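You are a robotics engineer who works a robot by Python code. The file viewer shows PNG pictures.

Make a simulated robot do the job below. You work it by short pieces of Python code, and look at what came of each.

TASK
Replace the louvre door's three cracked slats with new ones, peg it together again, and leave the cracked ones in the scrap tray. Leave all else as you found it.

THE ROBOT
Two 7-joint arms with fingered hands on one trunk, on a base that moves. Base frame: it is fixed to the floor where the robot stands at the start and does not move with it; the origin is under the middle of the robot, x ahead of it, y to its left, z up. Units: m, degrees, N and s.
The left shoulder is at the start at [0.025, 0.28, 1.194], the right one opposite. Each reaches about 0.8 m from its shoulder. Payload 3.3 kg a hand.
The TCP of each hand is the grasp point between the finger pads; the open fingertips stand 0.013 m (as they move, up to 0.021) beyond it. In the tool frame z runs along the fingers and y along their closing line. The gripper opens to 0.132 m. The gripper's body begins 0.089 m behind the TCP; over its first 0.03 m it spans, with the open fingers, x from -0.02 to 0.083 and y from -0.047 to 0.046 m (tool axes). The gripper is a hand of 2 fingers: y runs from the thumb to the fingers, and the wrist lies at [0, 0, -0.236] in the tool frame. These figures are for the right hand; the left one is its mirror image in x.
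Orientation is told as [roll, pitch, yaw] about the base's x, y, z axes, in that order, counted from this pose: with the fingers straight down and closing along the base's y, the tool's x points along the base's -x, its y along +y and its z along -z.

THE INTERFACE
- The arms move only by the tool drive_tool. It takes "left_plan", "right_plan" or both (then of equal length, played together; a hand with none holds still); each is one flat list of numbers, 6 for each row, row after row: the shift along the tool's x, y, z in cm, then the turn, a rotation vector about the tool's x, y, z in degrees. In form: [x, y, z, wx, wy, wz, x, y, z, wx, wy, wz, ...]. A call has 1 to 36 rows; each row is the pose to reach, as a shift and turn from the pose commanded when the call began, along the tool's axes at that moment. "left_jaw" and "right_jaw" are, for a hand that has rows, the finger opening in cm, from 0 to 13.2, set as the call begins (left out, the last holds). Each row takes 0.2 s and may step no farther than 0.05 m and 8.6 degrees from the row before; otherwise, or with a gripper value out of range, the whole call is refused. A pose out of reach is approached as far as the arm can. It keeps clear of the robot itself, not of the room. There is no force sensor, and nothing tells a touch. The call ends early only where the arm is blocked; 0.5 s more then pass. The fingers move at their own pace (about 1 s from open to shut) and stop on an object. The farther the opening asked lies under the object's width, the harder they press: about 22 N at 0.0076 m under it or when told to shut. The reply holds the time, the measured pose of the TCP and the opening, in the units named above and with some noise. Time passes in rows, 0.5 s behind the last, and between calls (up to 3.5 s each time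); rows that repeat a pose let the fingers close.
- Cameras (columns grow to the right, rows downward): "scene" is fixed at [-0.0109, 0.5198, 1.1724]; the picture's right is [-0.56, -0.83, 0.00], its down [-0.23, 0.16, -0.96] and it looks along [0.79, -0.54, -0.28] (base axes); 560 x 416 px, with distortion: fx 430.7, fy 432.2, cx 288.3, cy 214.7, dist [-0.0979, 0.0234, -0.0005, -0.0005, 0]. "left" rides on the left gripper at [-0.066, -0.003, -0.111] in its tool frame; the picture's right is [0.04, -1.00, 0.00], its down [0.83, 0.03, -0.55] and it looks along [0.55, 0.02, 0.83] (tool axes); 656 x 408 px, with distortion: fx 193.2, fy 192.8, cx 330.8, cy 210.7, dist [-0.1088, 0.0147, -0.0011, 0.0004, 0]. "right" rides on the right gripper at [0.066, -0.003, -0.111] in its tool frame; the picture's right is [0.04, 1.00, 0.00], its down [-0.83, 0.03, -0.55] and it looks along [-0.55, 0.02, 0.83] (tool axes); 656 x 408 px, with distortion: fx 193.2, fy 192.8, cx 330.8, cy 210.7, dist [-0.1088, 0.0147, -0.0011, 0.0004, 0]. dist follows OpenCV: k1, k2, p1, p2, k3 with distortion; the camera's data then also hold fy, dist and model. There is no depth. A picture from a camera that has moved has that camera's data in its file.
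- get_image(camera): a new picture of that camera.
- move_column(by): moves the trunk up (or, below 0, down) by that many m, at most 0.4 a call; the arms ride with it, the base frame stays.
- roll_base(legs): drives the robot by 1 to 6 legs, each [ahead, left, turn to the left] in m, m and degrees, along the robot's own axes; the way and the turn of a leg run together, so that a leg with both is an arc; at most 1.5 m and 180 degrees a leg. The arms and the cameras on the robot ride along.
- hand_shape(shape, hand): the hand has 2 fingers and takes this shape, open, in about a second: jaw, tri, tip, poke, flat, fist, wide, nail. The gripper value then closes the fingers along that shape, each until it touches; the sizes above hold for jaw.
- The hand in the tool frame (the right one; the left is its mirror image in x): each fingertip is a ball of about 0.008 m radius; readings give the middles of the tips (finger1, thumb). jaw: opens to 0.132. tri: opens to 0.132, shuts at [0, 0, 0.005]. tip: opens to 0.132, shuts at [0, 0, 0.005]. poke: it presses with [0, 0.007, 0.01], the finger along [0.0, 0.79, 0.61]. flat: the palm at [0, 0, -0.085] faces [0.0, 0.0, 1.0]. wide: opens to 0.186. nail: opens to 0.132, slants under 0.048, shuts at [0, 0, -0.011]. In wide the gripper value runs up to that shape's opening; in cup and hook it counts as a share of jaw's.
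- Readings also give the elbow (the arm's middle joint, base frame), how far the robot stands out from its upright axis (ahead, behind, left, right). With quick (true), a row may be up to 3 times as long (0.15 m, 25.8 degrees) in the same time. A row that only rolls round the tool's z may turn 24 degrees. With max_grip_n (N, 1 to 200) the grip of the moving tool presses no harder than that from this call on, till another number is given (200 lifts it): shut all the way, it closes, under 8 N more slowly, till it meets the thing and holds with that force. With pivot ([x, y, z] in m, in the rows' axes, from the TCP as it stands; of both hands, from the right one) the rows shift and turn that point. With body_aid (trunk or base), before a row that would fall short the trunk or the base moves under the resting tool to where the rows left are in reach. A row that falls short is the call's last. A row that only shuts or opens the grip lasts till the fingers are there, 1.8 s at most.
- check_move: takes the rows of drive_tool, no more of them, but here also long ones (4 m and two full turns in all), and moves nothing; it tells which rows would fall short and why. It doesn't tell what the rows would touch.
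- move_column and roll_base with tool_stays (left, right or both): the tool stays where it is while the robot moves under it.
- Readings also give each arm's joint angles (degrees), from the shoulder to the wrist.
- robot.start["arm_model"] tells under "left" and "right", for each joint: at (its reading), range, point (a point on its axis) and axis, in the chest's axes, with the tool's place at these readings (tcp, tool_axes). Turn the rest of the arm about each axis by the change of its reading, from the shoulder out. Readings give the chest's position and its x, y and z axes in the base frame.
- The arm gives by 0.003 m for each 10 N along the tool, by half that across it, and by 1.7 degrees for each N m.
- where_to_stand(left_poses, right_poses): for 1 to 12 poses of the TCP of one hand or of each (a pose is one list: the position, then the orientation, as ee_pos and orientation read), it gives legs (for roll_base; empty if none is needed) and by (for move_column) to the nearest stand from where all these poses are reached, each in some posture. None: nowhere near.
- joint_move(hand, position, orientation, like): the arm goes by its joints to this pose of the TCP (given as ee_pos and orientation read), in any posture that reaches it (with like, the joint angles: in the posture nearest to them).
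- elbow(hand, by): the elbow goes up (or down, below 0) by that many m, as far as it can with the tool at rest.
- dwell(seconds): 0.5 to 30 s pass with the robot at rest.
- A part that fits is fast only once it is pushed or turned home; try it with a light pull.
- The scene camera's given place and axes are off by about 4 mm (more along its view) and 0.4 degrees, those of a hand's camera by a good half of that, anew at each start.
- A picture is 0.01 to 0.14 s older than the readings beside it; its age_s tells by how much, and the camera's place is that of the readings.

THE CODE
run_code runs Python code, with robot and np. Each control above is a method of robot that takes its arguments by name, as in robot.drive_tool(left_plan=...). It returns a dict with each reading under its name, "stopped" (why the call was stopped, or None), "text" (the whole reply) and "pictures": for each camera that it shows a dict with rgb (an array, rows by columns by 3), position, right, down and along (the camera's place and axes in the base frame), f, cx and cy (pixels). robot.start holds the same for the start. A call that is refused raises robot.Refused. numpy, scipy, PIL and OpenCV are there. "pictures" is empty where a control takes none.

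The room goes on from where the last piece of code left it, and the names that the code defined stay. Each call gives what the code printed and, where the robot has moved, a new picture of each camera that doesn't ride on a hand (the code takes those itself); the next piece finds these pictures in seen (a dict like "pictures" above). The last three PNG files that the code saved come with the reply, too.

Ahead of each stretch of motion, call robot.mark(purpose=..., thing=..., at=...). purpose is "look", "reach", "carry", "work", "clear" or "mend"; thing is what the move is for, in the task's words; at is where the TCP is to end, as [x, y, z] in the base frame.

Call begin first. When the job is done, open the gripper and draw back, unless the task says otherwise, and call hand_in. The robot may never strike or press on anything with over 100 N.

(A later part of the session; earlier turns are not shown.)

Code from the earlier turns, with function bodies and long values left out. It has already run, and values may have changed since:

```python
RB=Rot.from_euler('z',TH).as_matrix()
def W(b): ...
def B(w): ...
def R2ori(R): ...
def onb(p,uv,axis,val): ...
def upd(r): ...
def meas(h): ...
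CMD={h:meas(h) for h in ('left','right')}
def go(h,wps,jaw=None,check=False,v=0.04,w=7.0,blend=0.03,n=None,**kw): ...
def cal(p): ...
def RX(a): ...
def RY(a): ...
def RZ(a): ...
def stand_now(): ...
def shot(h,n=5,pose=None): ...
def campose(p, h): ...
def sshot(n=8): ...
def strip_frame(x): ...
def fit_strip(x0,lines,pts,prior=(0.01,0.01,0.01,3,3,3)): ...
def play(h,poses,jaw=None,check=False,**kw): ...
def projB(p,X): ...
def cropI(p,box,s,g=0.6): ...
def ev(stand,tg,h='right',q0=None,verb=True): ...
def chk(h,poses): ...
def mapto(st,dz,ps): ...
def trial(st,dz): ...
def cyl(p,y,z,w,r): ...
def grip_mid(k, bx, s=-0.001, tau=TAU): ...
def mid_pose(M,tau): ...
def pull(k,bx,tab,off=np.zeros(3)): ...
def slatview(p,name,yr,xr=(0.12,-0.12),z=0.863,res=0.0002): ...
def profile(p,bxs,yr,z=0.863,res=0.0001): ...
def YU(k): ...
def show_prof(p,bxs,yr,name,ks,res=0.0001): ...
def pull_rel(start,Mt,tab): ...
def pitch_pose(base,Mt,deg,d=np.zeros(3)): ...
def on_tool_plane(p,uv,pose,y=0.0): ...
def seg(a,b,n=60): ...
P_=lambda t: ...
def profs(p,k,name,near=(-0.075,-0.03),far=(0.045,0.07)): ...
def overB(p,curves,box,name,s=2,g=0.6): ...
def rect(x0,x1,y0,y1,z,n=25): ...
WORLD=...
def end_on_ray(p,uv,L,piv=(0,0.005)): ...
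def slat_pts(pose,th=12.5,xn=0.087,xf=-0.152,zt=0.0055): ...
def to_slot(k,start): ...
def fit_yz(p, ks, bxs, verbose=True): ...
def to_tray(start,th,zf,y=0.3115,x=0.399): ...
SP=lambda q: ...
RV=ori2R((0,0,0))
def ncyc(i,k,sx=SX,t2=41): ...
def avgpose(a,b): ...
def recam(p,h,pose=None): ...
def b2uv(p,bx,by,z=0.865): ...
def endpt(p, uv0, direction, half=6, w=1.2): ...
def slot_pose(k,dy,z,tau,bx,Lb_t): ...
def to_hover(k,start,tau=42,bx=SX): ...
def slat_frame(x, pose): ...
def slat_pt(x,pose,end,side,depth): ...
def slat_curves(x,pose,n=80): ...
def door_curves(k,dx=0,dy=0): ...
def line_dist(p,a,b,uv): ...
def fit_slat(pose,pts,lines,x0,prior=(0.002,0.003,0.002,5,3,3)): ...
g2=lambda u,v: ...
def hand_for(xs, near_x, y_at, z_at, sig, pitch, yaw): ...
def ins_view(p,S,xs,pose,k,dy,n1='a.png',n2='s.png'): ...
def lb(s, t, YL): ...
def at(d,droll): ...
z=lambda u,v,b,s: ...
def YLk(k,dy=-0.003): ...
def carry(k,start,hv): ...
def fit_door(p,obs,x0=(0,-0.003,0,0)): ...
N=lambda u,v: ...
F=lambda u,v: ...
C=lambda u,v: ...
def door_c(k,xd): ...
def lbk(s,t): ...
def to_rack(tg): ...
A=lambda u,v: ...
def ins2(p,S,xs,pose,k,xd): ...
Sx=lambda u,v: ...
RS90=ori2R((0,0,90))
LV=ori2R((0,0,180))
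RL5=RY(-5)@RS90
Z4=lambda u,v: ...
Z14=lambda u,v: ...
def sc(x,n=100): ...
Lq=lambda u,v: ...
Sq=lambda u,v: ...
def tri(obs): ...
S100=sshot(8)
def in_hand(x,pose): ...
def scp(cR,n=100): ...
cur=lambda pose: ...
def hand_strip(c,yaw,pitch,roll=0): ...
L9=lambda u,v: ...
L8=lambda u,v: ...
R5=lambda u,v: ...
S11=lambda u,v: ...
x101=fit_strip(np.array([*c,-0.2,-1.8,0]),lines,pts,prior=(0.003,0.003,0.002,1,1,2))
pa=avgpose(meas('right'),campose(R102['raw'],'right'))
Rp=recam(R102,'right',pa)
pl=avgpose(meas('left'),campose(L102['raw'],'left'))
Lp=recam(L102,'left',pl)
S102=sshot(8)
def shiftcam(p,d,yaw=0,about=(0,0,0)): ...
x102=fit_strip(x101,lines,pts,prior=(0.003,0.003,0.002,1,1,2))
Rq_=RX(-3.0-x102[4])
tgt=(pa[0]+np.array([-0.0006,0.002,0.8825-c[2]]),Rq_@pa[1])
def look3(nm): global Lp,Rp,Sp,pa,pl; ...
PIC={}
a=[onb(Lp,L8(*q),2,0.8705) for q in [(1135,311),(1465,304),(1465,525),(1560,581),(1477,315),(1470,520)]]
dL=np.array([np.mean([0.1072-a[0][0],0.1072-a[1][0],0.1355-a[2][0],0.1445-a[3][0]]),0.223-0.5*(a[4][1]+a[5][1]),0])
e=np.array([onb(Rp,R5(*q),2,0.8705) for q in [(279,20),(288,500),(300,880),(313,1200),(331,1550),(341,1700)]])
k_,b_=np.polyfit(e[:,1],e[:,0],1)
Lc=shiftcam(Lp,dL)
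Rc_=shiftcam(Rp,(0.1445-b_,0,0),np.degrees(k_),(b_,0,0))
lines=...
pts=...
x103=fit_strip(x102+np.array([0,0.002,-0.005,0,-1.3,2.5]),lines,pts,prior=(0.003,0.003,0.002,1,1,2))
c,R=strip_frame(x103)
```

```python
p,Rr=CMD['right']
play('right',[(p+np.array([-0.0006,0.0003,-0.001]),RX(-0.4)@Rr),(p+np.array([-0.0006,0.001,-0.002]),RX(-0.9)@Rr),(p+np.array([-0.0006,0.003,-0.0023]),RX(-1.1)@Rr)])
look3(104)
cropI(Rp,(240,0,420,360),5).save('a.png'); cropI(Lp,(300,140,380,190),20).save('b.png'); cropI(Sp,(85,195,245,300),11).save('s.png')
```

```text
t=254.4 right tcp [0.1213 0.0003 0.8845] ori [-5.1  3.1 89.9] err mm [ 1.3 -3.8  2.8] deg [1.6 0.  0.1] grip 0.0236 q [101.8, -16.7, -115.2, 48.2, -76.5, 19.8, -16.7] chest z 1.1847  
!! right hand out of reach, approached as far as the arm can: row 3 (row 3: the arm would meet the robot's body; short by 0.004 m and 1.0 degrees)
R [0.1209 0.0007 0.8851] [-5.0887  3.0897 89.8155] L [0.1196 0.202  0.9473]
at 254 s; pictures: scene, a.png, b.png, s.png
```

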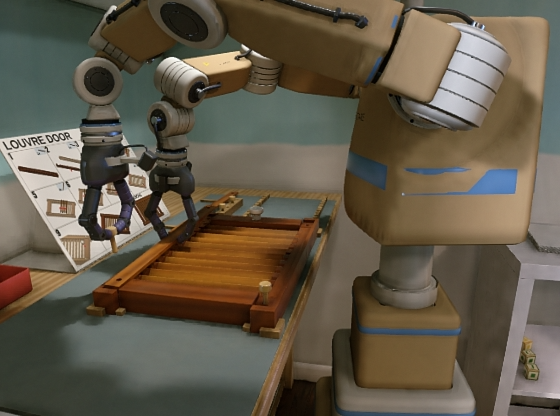

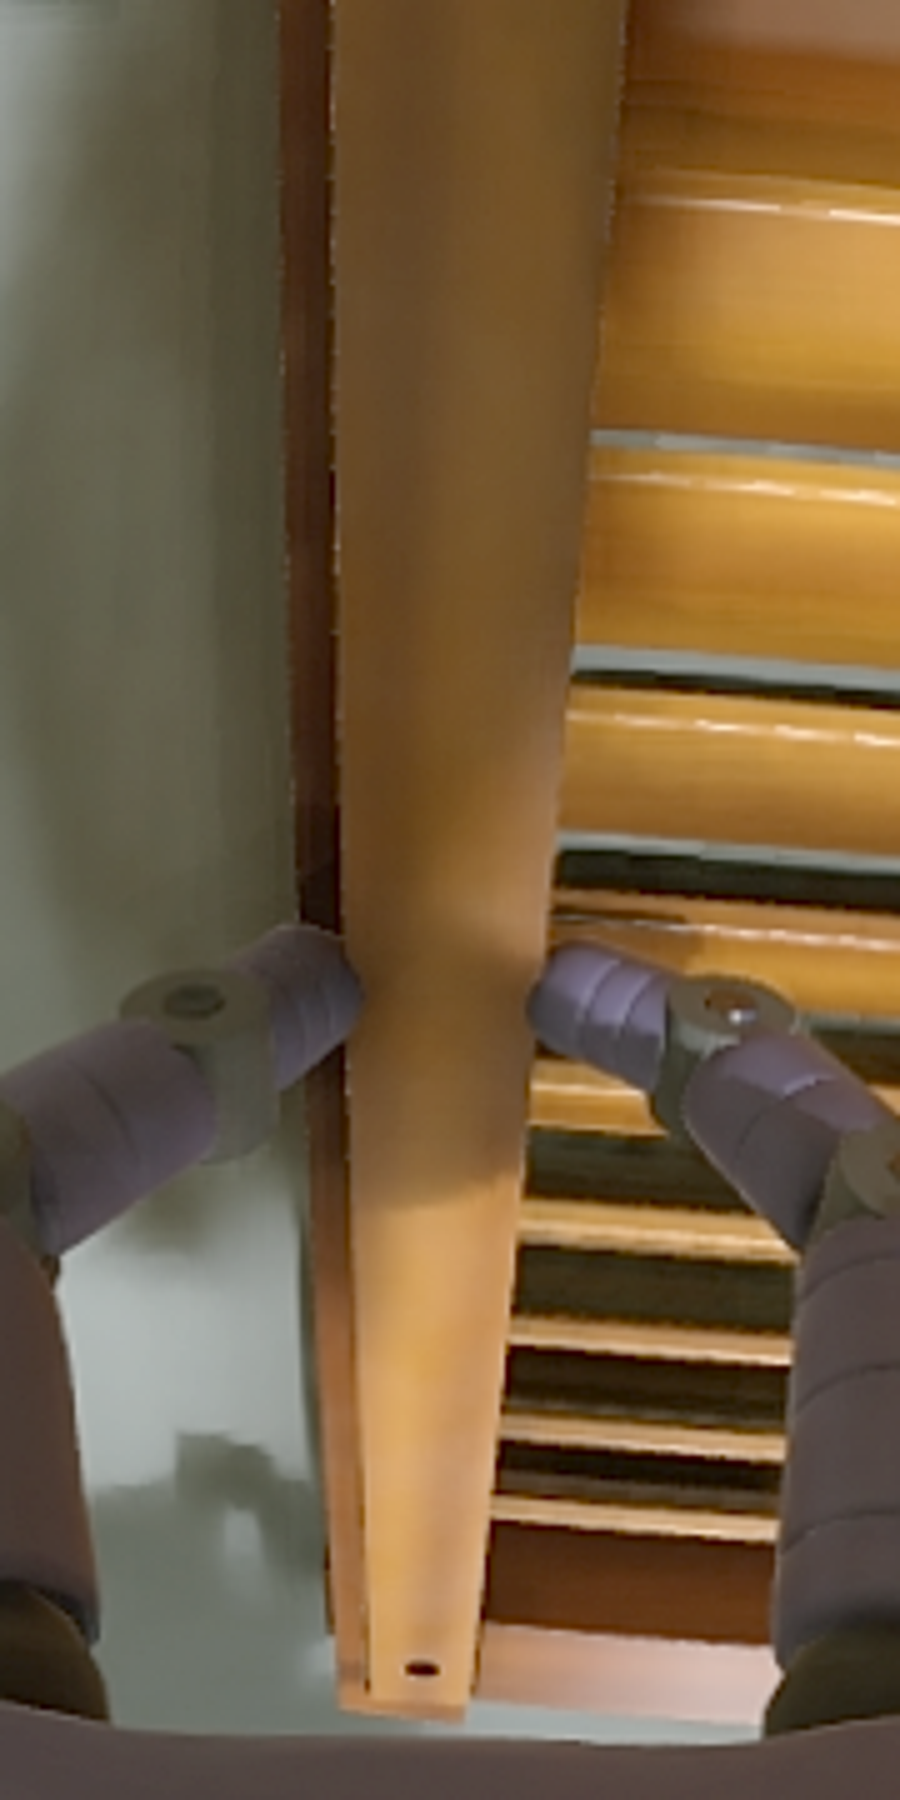

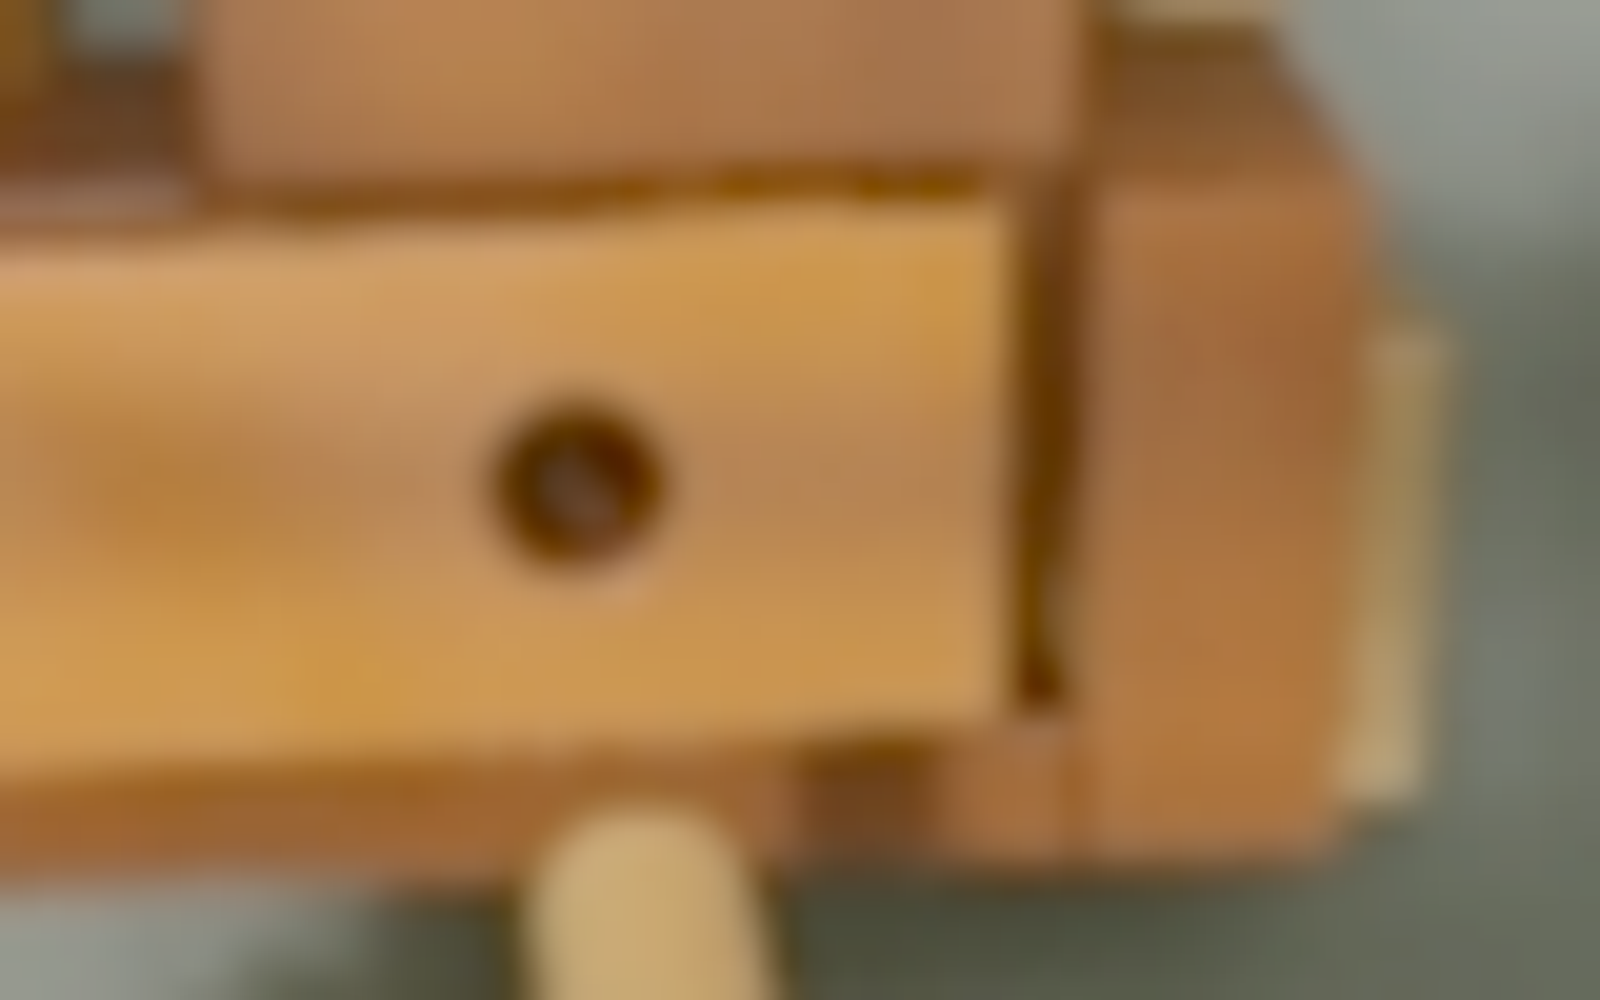

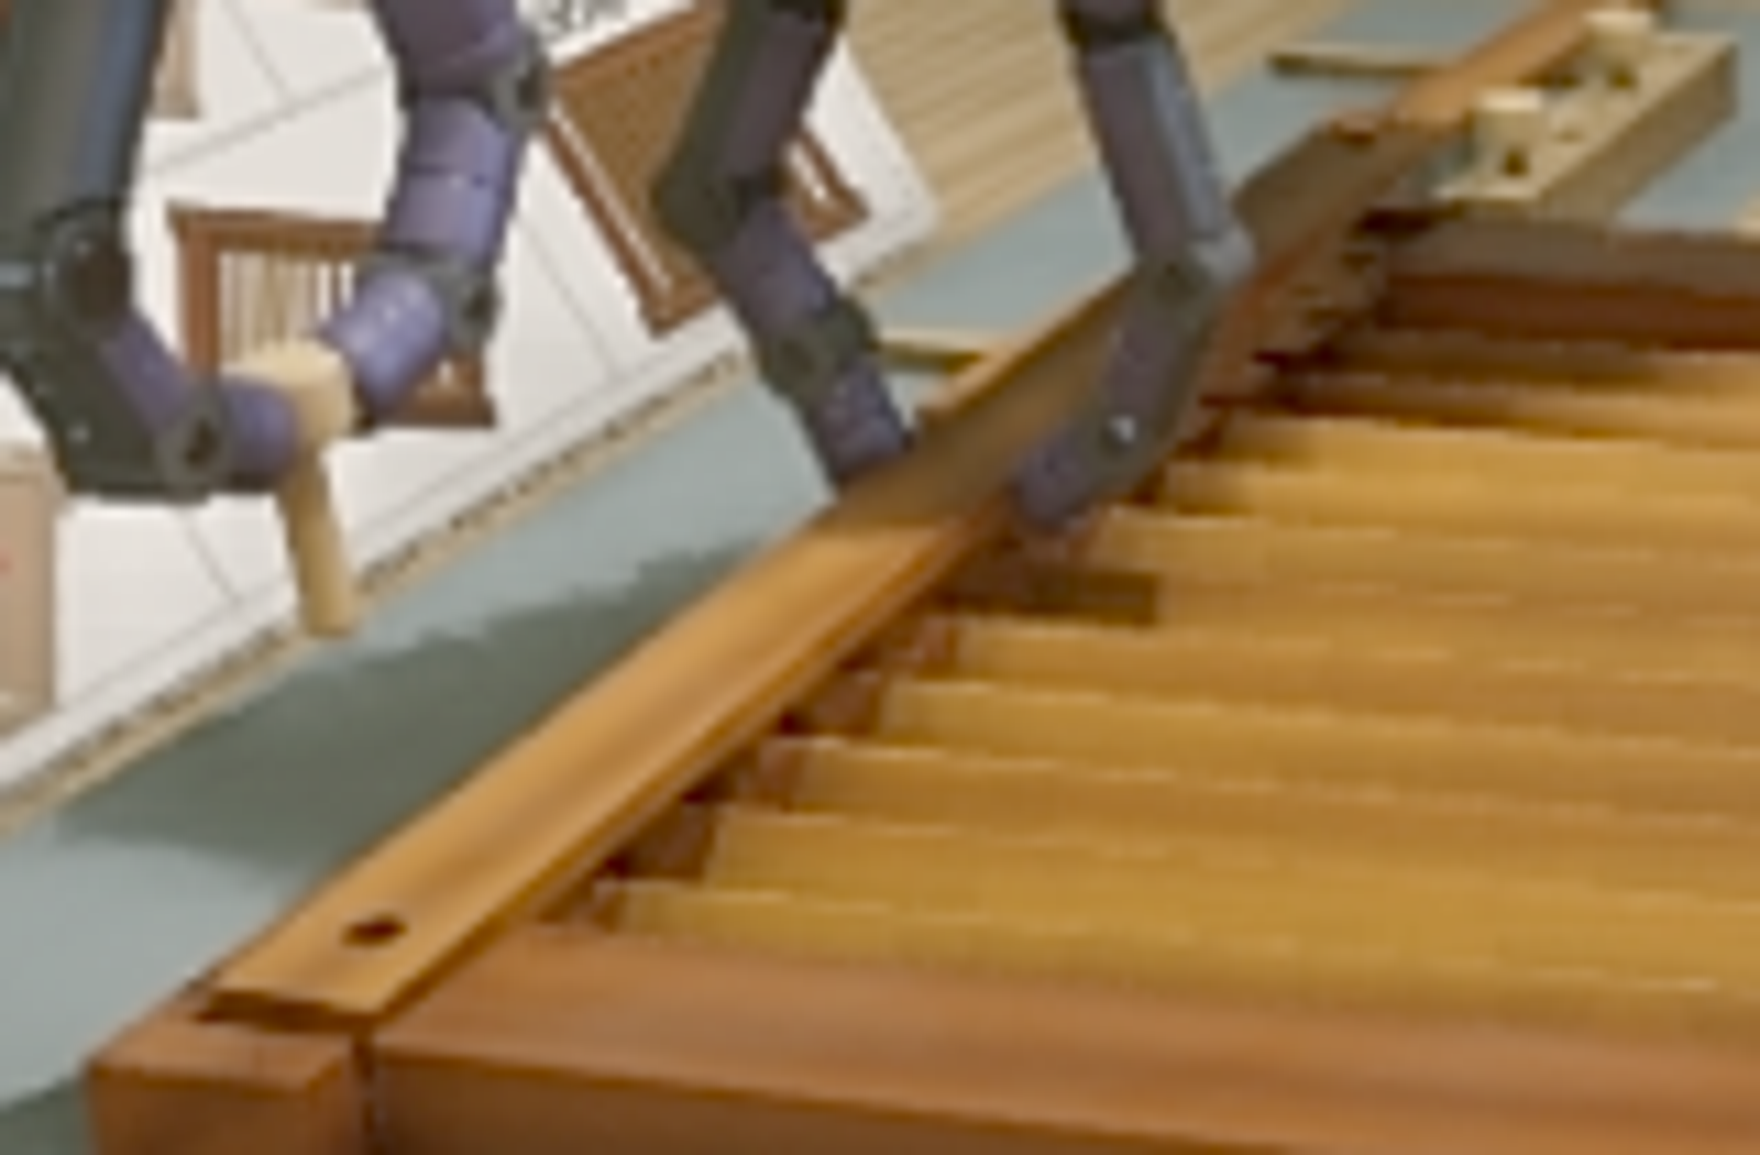

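```python
print(WORLD)
print(ev((-0.3465-0.005,-0.018+0.04,7.35,-0.008),[('farreb',(0.121,0.006,0.882),RX(-3.5)@RL5),('nearrest',(0.18,-0.346,0.849),RY(-3)@RS90),('h3',(0.125,-0.395,0.87),RV),('h1',(0.125,-0.306,0.92),RV)],verb=True) and '')
ev((-0.3465-0.005,-0.018+0.04,7.35,-0.008),[('FL',(0.121,0.202,0.87),LV),('FLh',(0.121,0.202,0.948),LV),('NL',(-0.1275,0.2,0.87),LV),('NLh',(-0.1275,0.2,0.94),LV)],h='left');
```

```text
4 ,  0.8705],
       [ 0.0125, -0.234 ,  0.8705],
       [ 0.0185, -0.234 ,  0.8705],
       [ 0.0245, -0.234 ,  0.8705],
       [ 0.0305, -0.234 ,  0.8705],
       [ 0.0365, -0.234 ,  0.8705],
       [ 0.0425, -0.234 ,  0.8705],
       [ 0.0485, -0.234 ,  0.8705],
       [ 0.0545, -0.234 ,  0.8705],
       [ 0.0605, -0.234 ,  0.8705],
       [ 0.0665, -0.234 ,  0.8705],
       [ 0.0725, -0.234 ,  0.8705],
       [ 0.0785, -0.234 ,  0.8705],
       [ 0.0845, -0.234 ,  0.8705],
       [ 0.0905, -0.234 ,  0.8705],
       [ 0.0965, -0.234 ,  0.8705],
       [ 0.1025, -0.234 ,  0.8705],
       [ 0.1085, -0.234 ,  0.8705],
       [ 0.1145, -0.234 ,  0.8705],
       [ 0.1205, -0.234 ,  0.8705],
       [ 0.1265, -0.234 ,  0.8705],
       [ 0.1325, -0.234 ,  0.8705],
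       [ 0.1385, -0.234 ,  0.8705],
       [ 0.1445, -0.234 ,  0.8705]]), array([[ 0.1445, -0.234 ,  0.8705],
       [ 0.1445, -0.2244,  0.8705],
       [ 0.1445, -0.2147,  0.8705],
       [ 0.1445, -0.2051,  0.8705],
       [ 0.1445, -0.1955,  0.8705],
       [ 0.1445, -0.1858,  0.8705],
       [ 0.1445, -0.1762,  0.8705],
       [ 0.1445, -0.1666,  0.8705],
       [ 0.1445, -0.1569,  0.8705],
       [ 0.1445, -0.1473,  0.8705],
       [ 0.1445, -0.1377,  0.8705],
       [ 0.1445, -0.128 ,  0.8705],
       [ 0.1445, -0.1184,  0.8705],
       [ 0.1445, -0.1088,  0.8705],
       [ 0.1445, -0.0991,  0.8705],
       [ 0.1445, -0.0895,  0.8705],
       [ 0.1445, -0.0799,  0.8705],
       [ 0.1445, -0.0702,  0.8705],
       [ 0.1445, -0.0606,  0.8705],
       [ 0.1445, -0.051 ,  0.8705],
       [ 0.1445, -0.0413,  0.8705],
       [ 0.1445, -0.0317,  0.8705],
       [ 0.1445, -0.0221,  0.8705],
       [ 0.1445, -0.0124,  0.8705],
       [ 0.1445, -0.0028,  0.8705],
       [ 0.1445,  0.0068,  0.8705],
       [ 0.1445,  0.0164,  0.8705],
       [ 0.1445,  0.0261,  0.8705],
       [ 0.1445,  0.0357,  0.8705],
       [ 0.1445,  0.0453,  0.8705],
       [ 0.1445,  0.055 ,  0.8705],
       [ 0.1445,  0.0646,  0.8705],
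       [ 0.1445,  0.0742,  0.8705],
       [ 0.1445,  0.0839,  0.8705],
       [ 0.1445,  0.0935,  0.8705],
       [ 0.1445,  0.1031,  0.8705],
       [ 0.1445,  0.1128,  0.8705],
       [ 0.1445,  0.1224,  0.8705],
       [ 0.1445,  0.132 ,  0.8705],
       [ 0.1445,  0.1417,  0.8705],
       [ 0.1445,  0.1513,  0.8705],
       [ 0.1445,  0.1609,  0.8705],
       [ 0.1445,  0.1706,  0.8705],
       [ 0.1445,  0.1802,  0.8705],
       [ 0.1445,  0.1898,  0.8705],
       [ 0.1445,  0.1995,  0.8705],
       [ 0.1445,  0.2091,  0.8705],
       [ 0.1445,  0.2187,  0.8705],
       [ 0.1445,  0.2284,  0.8705],
       [ 0.1445,  0.238 ,  0.8705]]), array([[ 0.1445,  0.238 ,  0.8705],
       [ 0.1385,  0.238 ,  0.8705],
       [ 0.1325,  0.238 ,  0.8705],
       [ 0.1265,  0.238 ,  0.8705],
       [ 0.1205,  0.238 ,  0.8705],
       [ 0.1145,  0.238 ,  0.8705],
       [ 0.1085,  0.238 ,  0.8705],
       [ 0.1025,  0.238 ,  0.8705],
       [ 0.0965,  0.238 ,  0.8705],
       [ 0.0905,  0.238 ,  0.8705],
       [ 0.0845,  0.238 ,  0.8705],
       [ 0.0785,  0.238 ,  0.8705],
       [ 0.0725,  0.238 ,  0.8705],
       [ 0.0665,  0.238 ,  0.8705],
       [ 0.0605,  0.238 ,  0.8705],
       [ 0.0545,  0.238 ,  0.8705],
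       [ 0.0485,  0.238 ,  0.8705],
       [ 0.0425,  0.238 ,  0.8705],
       [ 0.0365,  0.238 ,  0.8705],
       [ 0.0305,  0.238 ,  0.8705],
       [ 0.0245,  0.238 ,  0.8705],
       [ 0.0185,  0.238 ,  0.8705],
       [ 0.0125,  0.238 ,  0.8705],
       [ 0.0065,  0.238 ,  0.8705],
       [ 0.0005,  0.238 ,  0.8705],
       [-0.0055,  0.238 ,  0.8705],
       [-0.0115,  0.238 ,  0.8705],
       [-0.0175,  0.238 ,  0.8705],
       [-0.0235,  0.238 ,  0.8705],
       [-0.0295,  0.238 ,  0.8705],
       [-0.0355,  0.238 ,  0.8705],
       [-0.0415,  0.238 ,  0.8705],
       [-0.0475,  0.238 ,  0.8705],
       [-0.0535,  0.238 ,  0.8705],
       [-0.0595,  0.238 ,  0.8705],
       [-0.0655,  0.238 ,  0.8705],
       [-0.0715,  0.238 ,  0.8705],
       [-0.0775,  0.238 ,  0.8705],
       [-0.0835,  0.238 ,  0.8705],
       [-0.0895,  0.238 ,  0.8705],
       [-0.0955,  0.238 ,  0.8705],
       [-0.1015,  0.238 ,  0.8705],
       [-0.1075,  0.238 ,  0.8705],
       [-0.1135,  0.238 ,  0.8705],
       [-0.1195,  0.238 ,  0.8705],
       [-0.1255,  0.238 ,  0.8705],
       [-0.1315,  0.238 ,  0.8705],
       [-0.1375,  0.238 ,  0.8705],
       [-0.1435,  0.238 ,  0.8705],
       [-0.1495,  0.238 ,  0.8705]]), array([[-0.1495,  0.238 ,  0.8705],
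       [-0.1495,  0.2284,  0.8705],
       [-0.1495,  0.2187,  0.8705],
       [-0.1495,  0.2091,  0.8705],
       [-0.1495,  0.1995,  0.8705],
       [-0.1495,  0.1898,  0.8705],
       [-0.1495,  0.1802,  0.8705],
       [-0.1495,  0.1706,  0.8705],
       [-0.1495,  0.1609,  0.8705],
       [-0.1495,  0.1513,  0.8705],
       [-0.1495,  0.1417,  0.8705],
       [-0.1495,  0.132 ,  0.8705],
       [-0.1495,  0.1224,  0.8705],
       [-0.1495,  0.1128,  0.8705],
       [-0.1495,  0.1031,  0.8705],
       [-0.1495,  0.0935,  0.8705],
       [-0.1495,  0.0839,  0.8705],
       [-0.1495,  0.0742,  0.8705],
       [-0.1495,  0.0646,  0.8705],
       [-0.1495,  0.055 ,  0.8705],
       [-0.1495,  0.0453,  0.8705],
       [-0.1495,  0.0357,  0.8705],
       [-0.1495,  0.0261,  0.8705],
       [-0.1495,  0.0164,  0.8705],
       [-0.1495,  0.0068,  0.8705],
       [-0.1495, -0.0028,  0.8705],
       [-0.1495, -0.0124,  0.8705],
       [-0.1495, -0.0221,  0.8705],
       [-0.1495, -0.0317,  0.8705],
       [-0.1495, -0.0413,  0.8705],
       [-0.1495, -0.051 ,  0.8705],
       [-0.1495, -0.0606,  0.8705],
       [-0.1495, -0.0702,  0.8705],
       [-0.1495, -0.0799,  0.8705],
       [-0.1495, -0.0895,  0.8705],
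       [-0.1495, -0.0991,  0.8705],
       [-0.1495, -0.1088,  0.8705],
       [-0.1495, -0.1184,  0.8705],
       [-0.1495, -0.128 ,  0.8705],
       [-0.1495, -0.1377,  0.8705],
       [-0.1495, -0.1473,  0.8705],
       [-0.1495, -0.1569,  0.8705],
       [-0.1495, -0.1666,  0.8705],
       [-0.1495, -0.1762,  0.8705],
       [-0.1495, -0.1858,  0.8705],
       [-0.1495, -0.1955,  0.8705],
       [-0.1495, -0.2051,  0.8705],
       [-0.1495, -0.2147,  0.8705],
       [-0.1495, -0.2244,  0.8705],
       [-0.1495, -0.234 ,  0.8705]]), array([[0.1134, 0.205 , 0.894 ],
       [0.1133, 0.1999, 0.894 ],
       [0.1161, 0.1956, 0.894 ],
       [0.1207, 0.1935, 0.894 ],
       [0.1257, 0.1942, 0.894 ],
       [0.1295, 0.1975, 0.894 ],
       [0.131 , 0.2023, 0.894 ],
       [0.1296, 0.2072, 0.894 ],
       [0.1258, 0.2106, 0.894 ],
       [0.1208, 0.2113, 0.894 ],
       [0.1161, 0.2092, 0.894 ],
       [0.1134, 0.205 , 0.894 ]]), array([[-0.1361,  0.205 ,  0.895 ],
       [-0.1362,  0.1999,  0.895 ],
       [-0.1334,  0.1956,  0.895 ],
       [-0.1288,  0.1935,  0.895 ],
       [-0.1238,  0.1942,  0.895 ],
       [-0.12  ,  0.1975,  0.895 ],
       [-0.1185,  0.2023,  0.895 ],
       [-0.1199,  0.2072,  0.895 ],
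       [-0.1237,  0.2106,  0.895 ],
       [-0.1287,  0.2113,  0.895 ],
       [-0.1334,  0.2092,  0.895 ],
       [-0.1361,  0.205 ,  0.895 ]])]
  farreb   err 0.1 marg 12 [ 105  -11 -121   60  -69   22  -11] elbow [-0.02 -0.14  1.24] wrist [0.1  0.02 1.12]
  nearrest err 0.0 marg 15 [ 105   38 -132   67  -60   21  -52] elbow [-0.03 -0.38  1.22] wrist [ 0.17 -0.35  1.09]
  h3       err 0.0 marg 15 [ 111   51 -129   78  -69   17   33] elbow [-0.07 -0.44  1.23] wrist [ 0.12 -0.4   1.11]
  h1       err 0.0 marg 15 [ 120   41 -131   89  -69   21   51] elbow [-0.05 -0.4   1.28] wrist [ 0.12 -0.31  1.16]

  FL       err 0.0 marg 17 [ 102   -6 -125   51  -67   30   53] elbow [-0.07  0.29  1.22] wrist [0.12 0.2  1.11]
  FLh      err 0.0 marg 15 [ 113   -6 -128   54  -69   40   53] elbow [-0.08  0.28  1.27] wrist [0.12 0.2  1.18]
  NL       err 0.3 marg 9 [ 106   14 -109  135  -69   -1  111] elbow [-0.08  0.38  1.25] wrist [-0.13  0.2   1.11]
  NLh      err 0.4 marg 6 [ 118   17 -101  138  -69   14  114] elbow [-0.11  0.39  1.31] wrist [-0.13  0.2   1.18]
at 254 s; pictures: none, as the robot has not moved
```

```python
r=upd(robot.roll_base(legs=[[0.003,0.035,0]],tool_stays='both')); print(r['stopped'],stand_now())
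look3(105); CMD['right']=pa; CMD['left']=pl
print(chk('right',[(pa[0]+np.array([0.002,0.008,-0.004]),RX(-1.2)@pa[1])]))
print(chk('left',[(pl[0]+np.array([0.004,-0.004,-0.085]),pl[1])]))
cropI(Rp,(240,0,420,360),5).save('a.png'); cropI(Lp,(300,140,380,190),20).save('b.png'); cropI(Sp,(85,195,245,300),11).save('s.png')
```

```text
None (np.float64(-0.35150468067788343), np.float64(0.013243468636998502), 7.649999999999999, -0.007799999999999807)
R [ 0.1205 -0.0011  0.885 ] [-4.7374  3.2185 89.8177] L [0.1201 0.2012 0.9469]
every row is in reach
every row is in reach
at 256 s; pictures: scene, a.png, b.png, s.png
```

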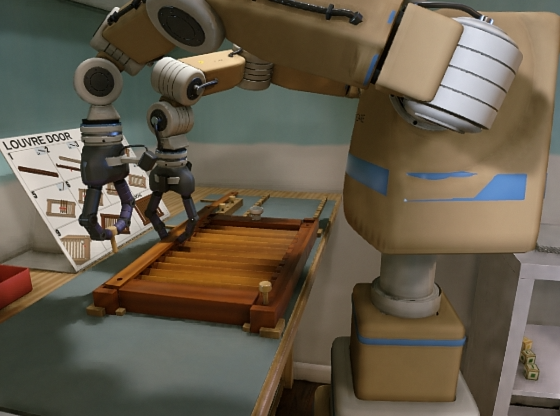

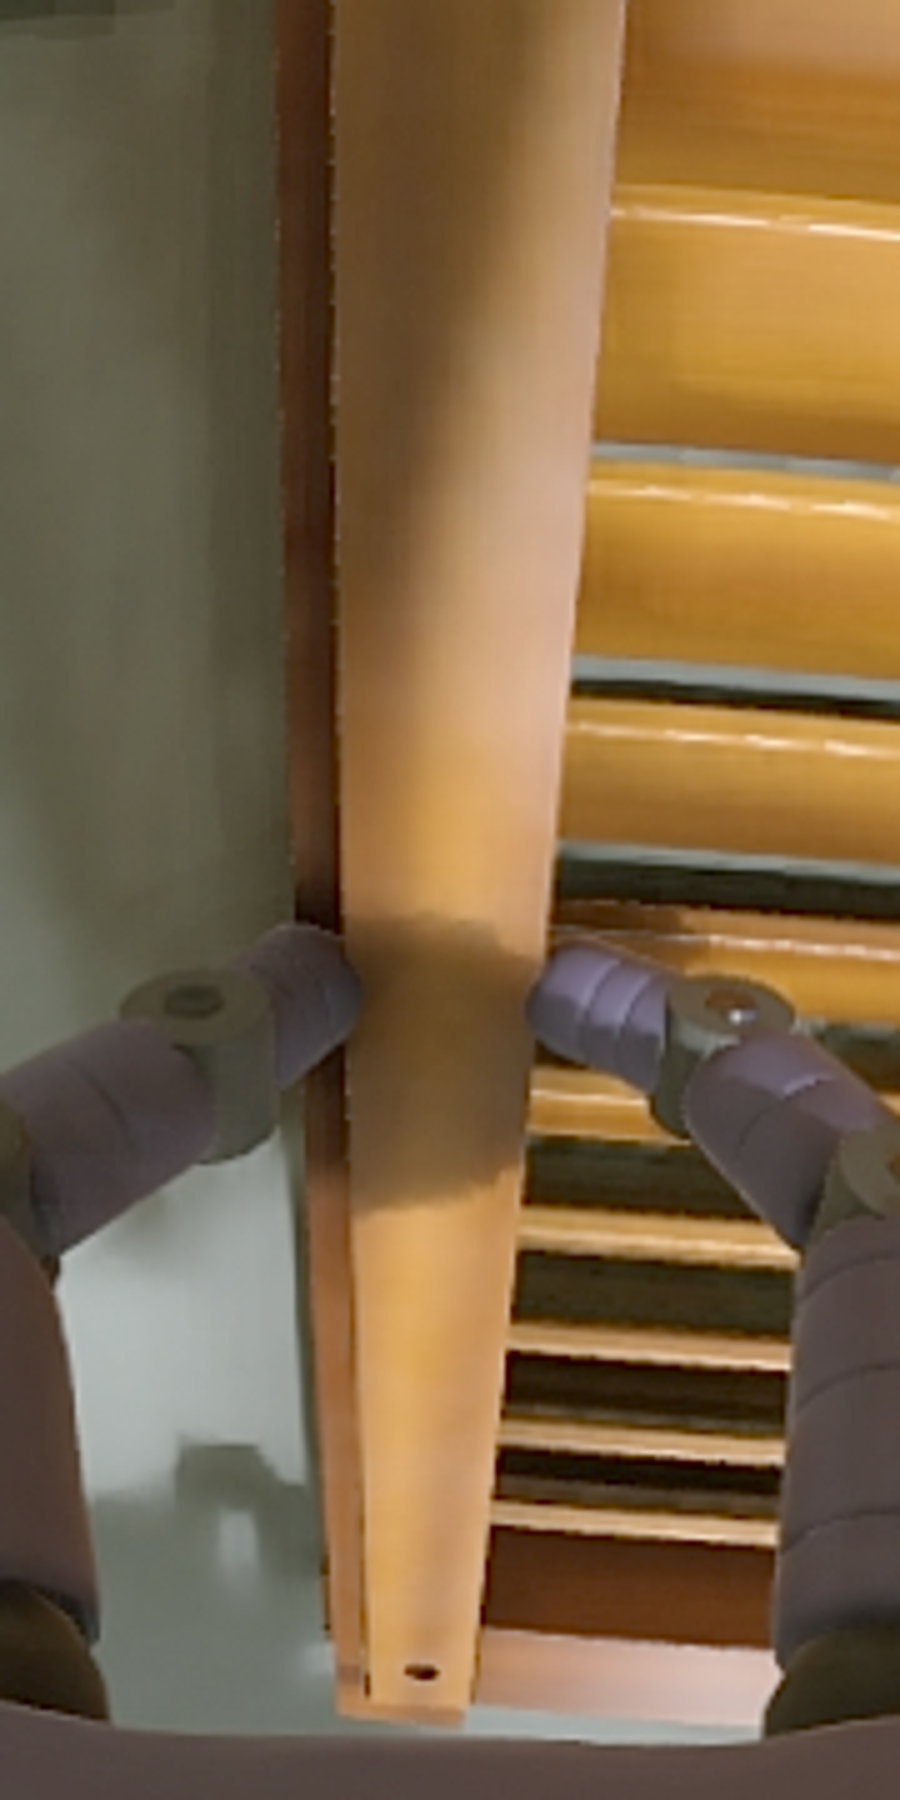

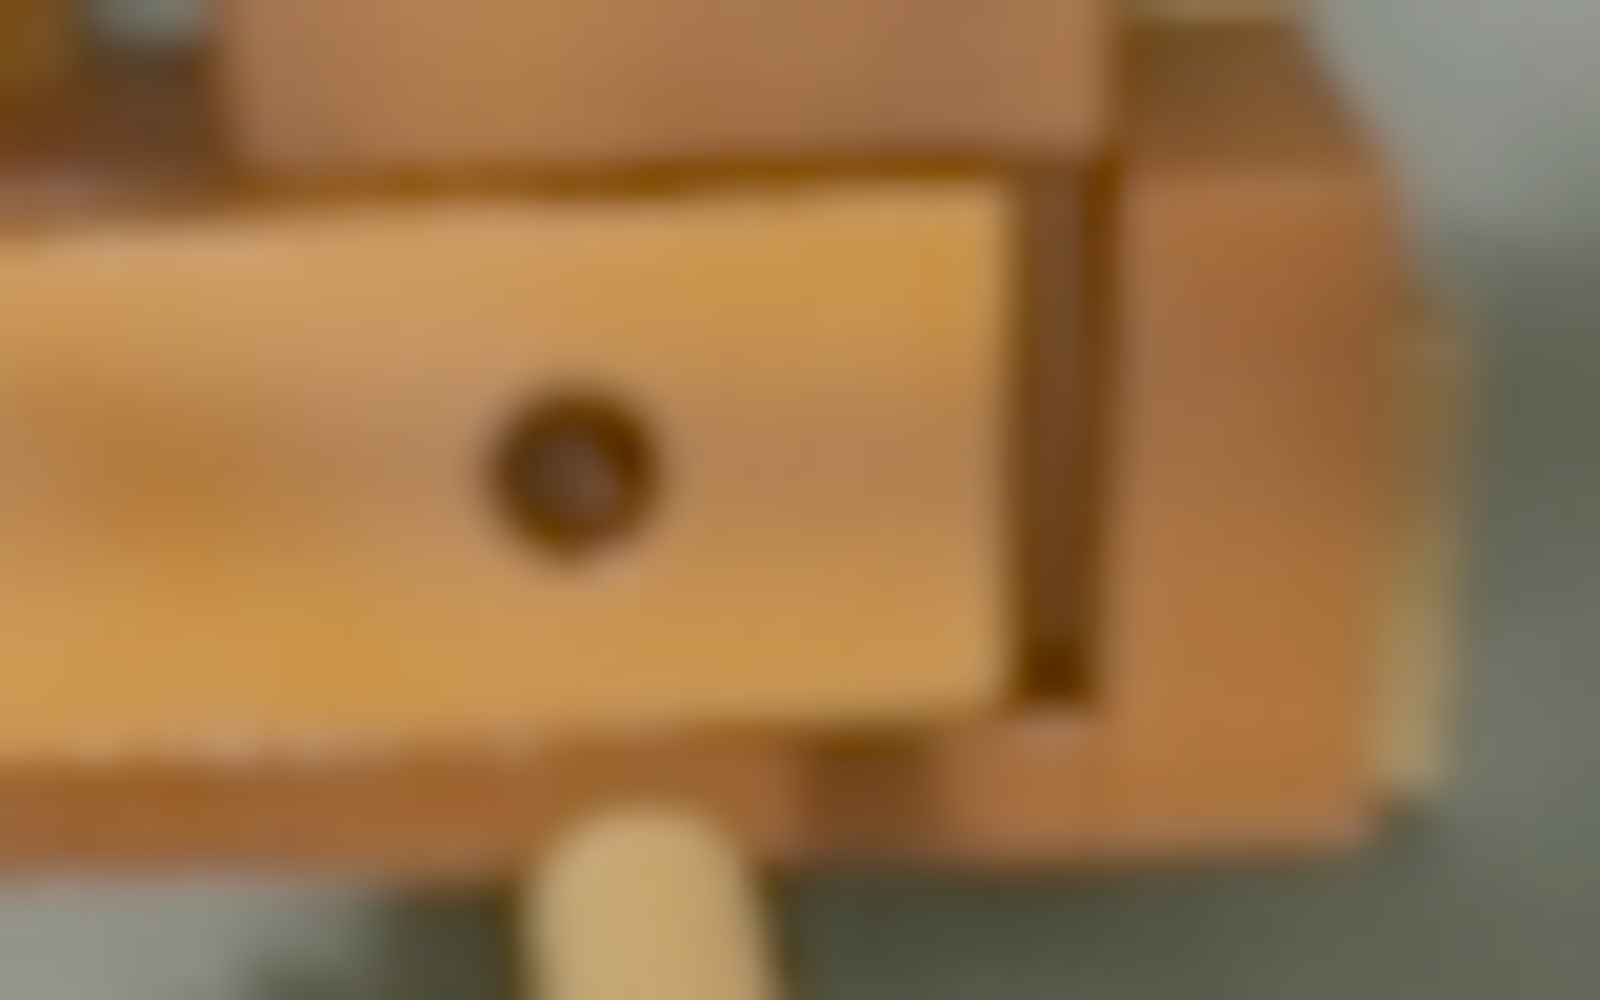

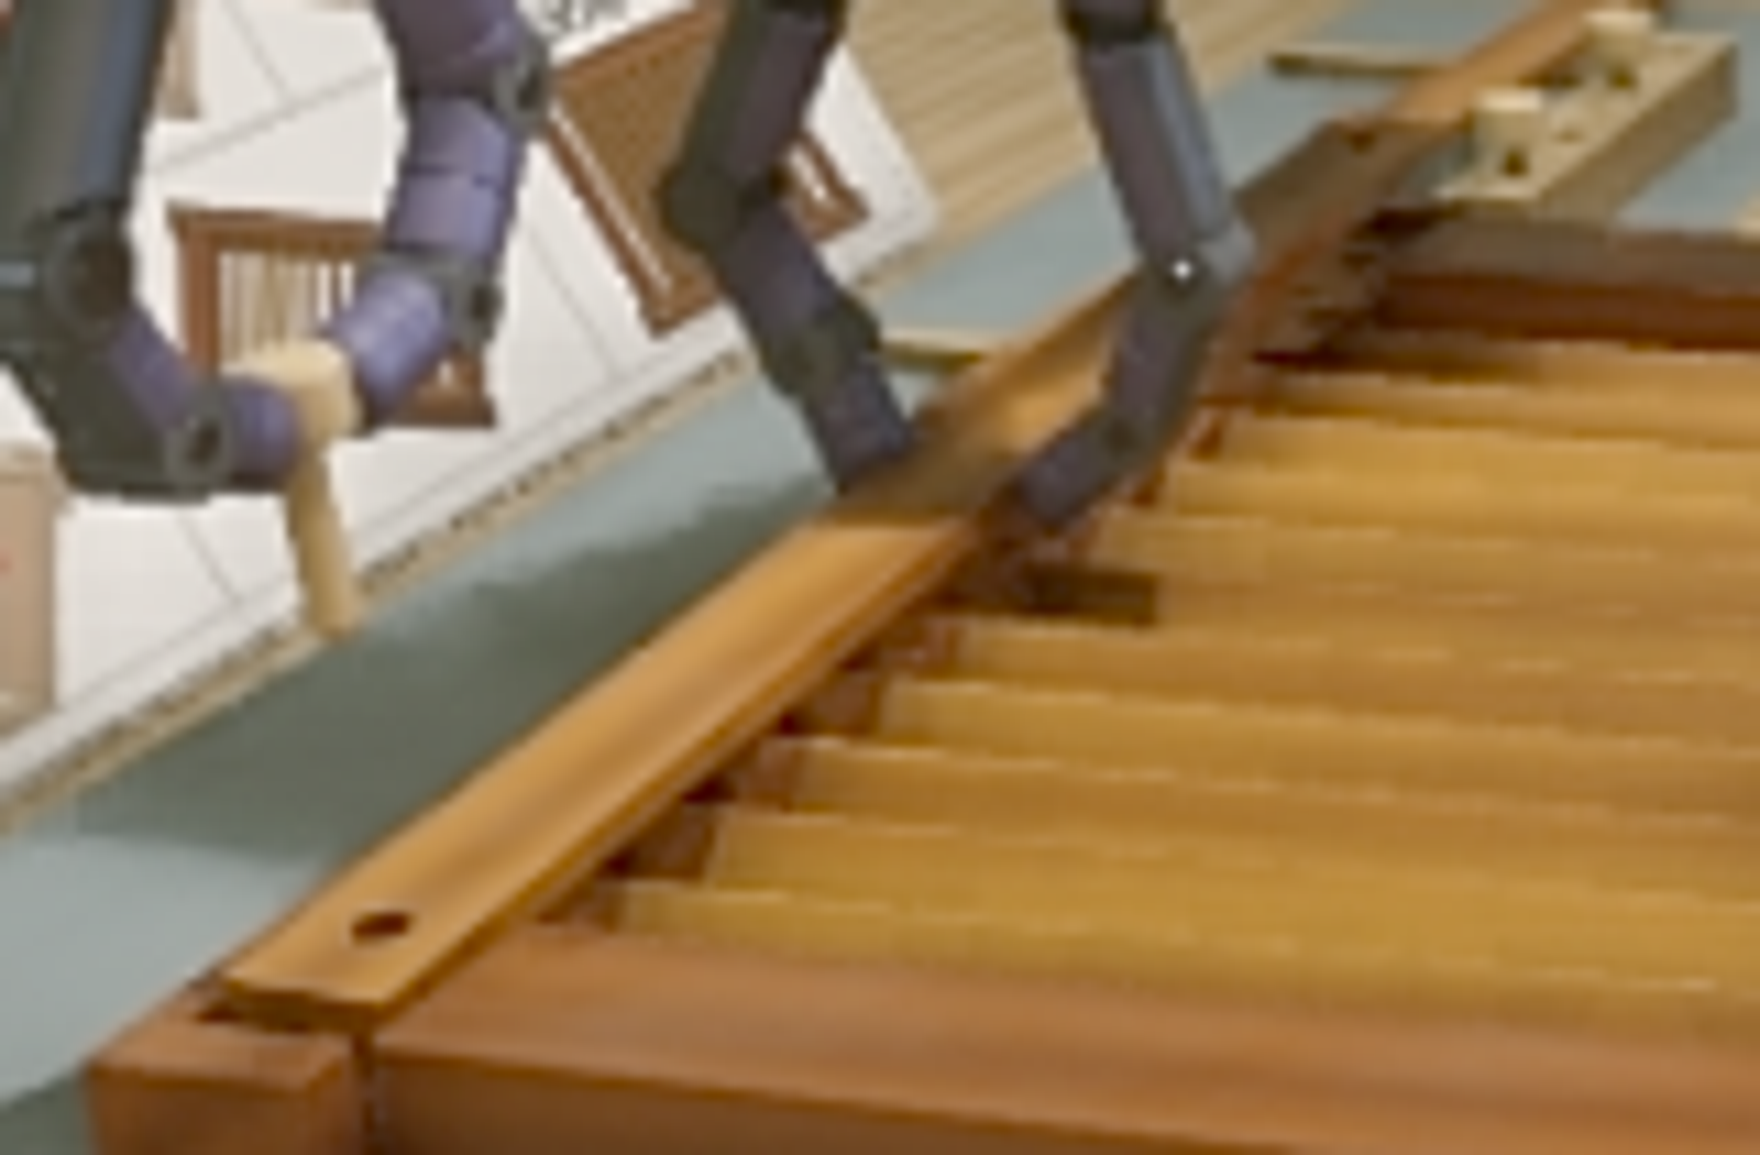

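```python
p,Rr=CMD['right']
play('right',[(p+np.array([0,0.001,-0.001]),RX(-0.3)@Rr),(p+np.array([0,0.003,-0.002]),RX(-0.6)@Rr),(p+np.array([0,0.0052,-0.0022]),RX(-0.6)@Rr)])
look3(106)
cropI(Rp,(240,0,420,360),5).save('a.png'); cropI(Lp,(300,140,380,190),20).save('b.png'); cropI(Sp,(85,195,245,300),11).save('s.png')
```

```text
t=257.9 right tcp [0.1219 0.0044 0.8817] ori [-4.8  3.6 89.9] err mm [ 1.5  0.2 -1.1] deg [ 0.2 -0.1  0. ] grip 0.0236 q [103.6, -10.4, -116.8, 58.8, -73.4, 19.2, -12.8] chest z 1.1843  
R [0.1215 0.0037 0.8823] [-4.7333  3.6843 89.853 ] L [0.121  0.2011 0.9471]
at 258 s; pictures: scene, a.png, b.png, s.png
```

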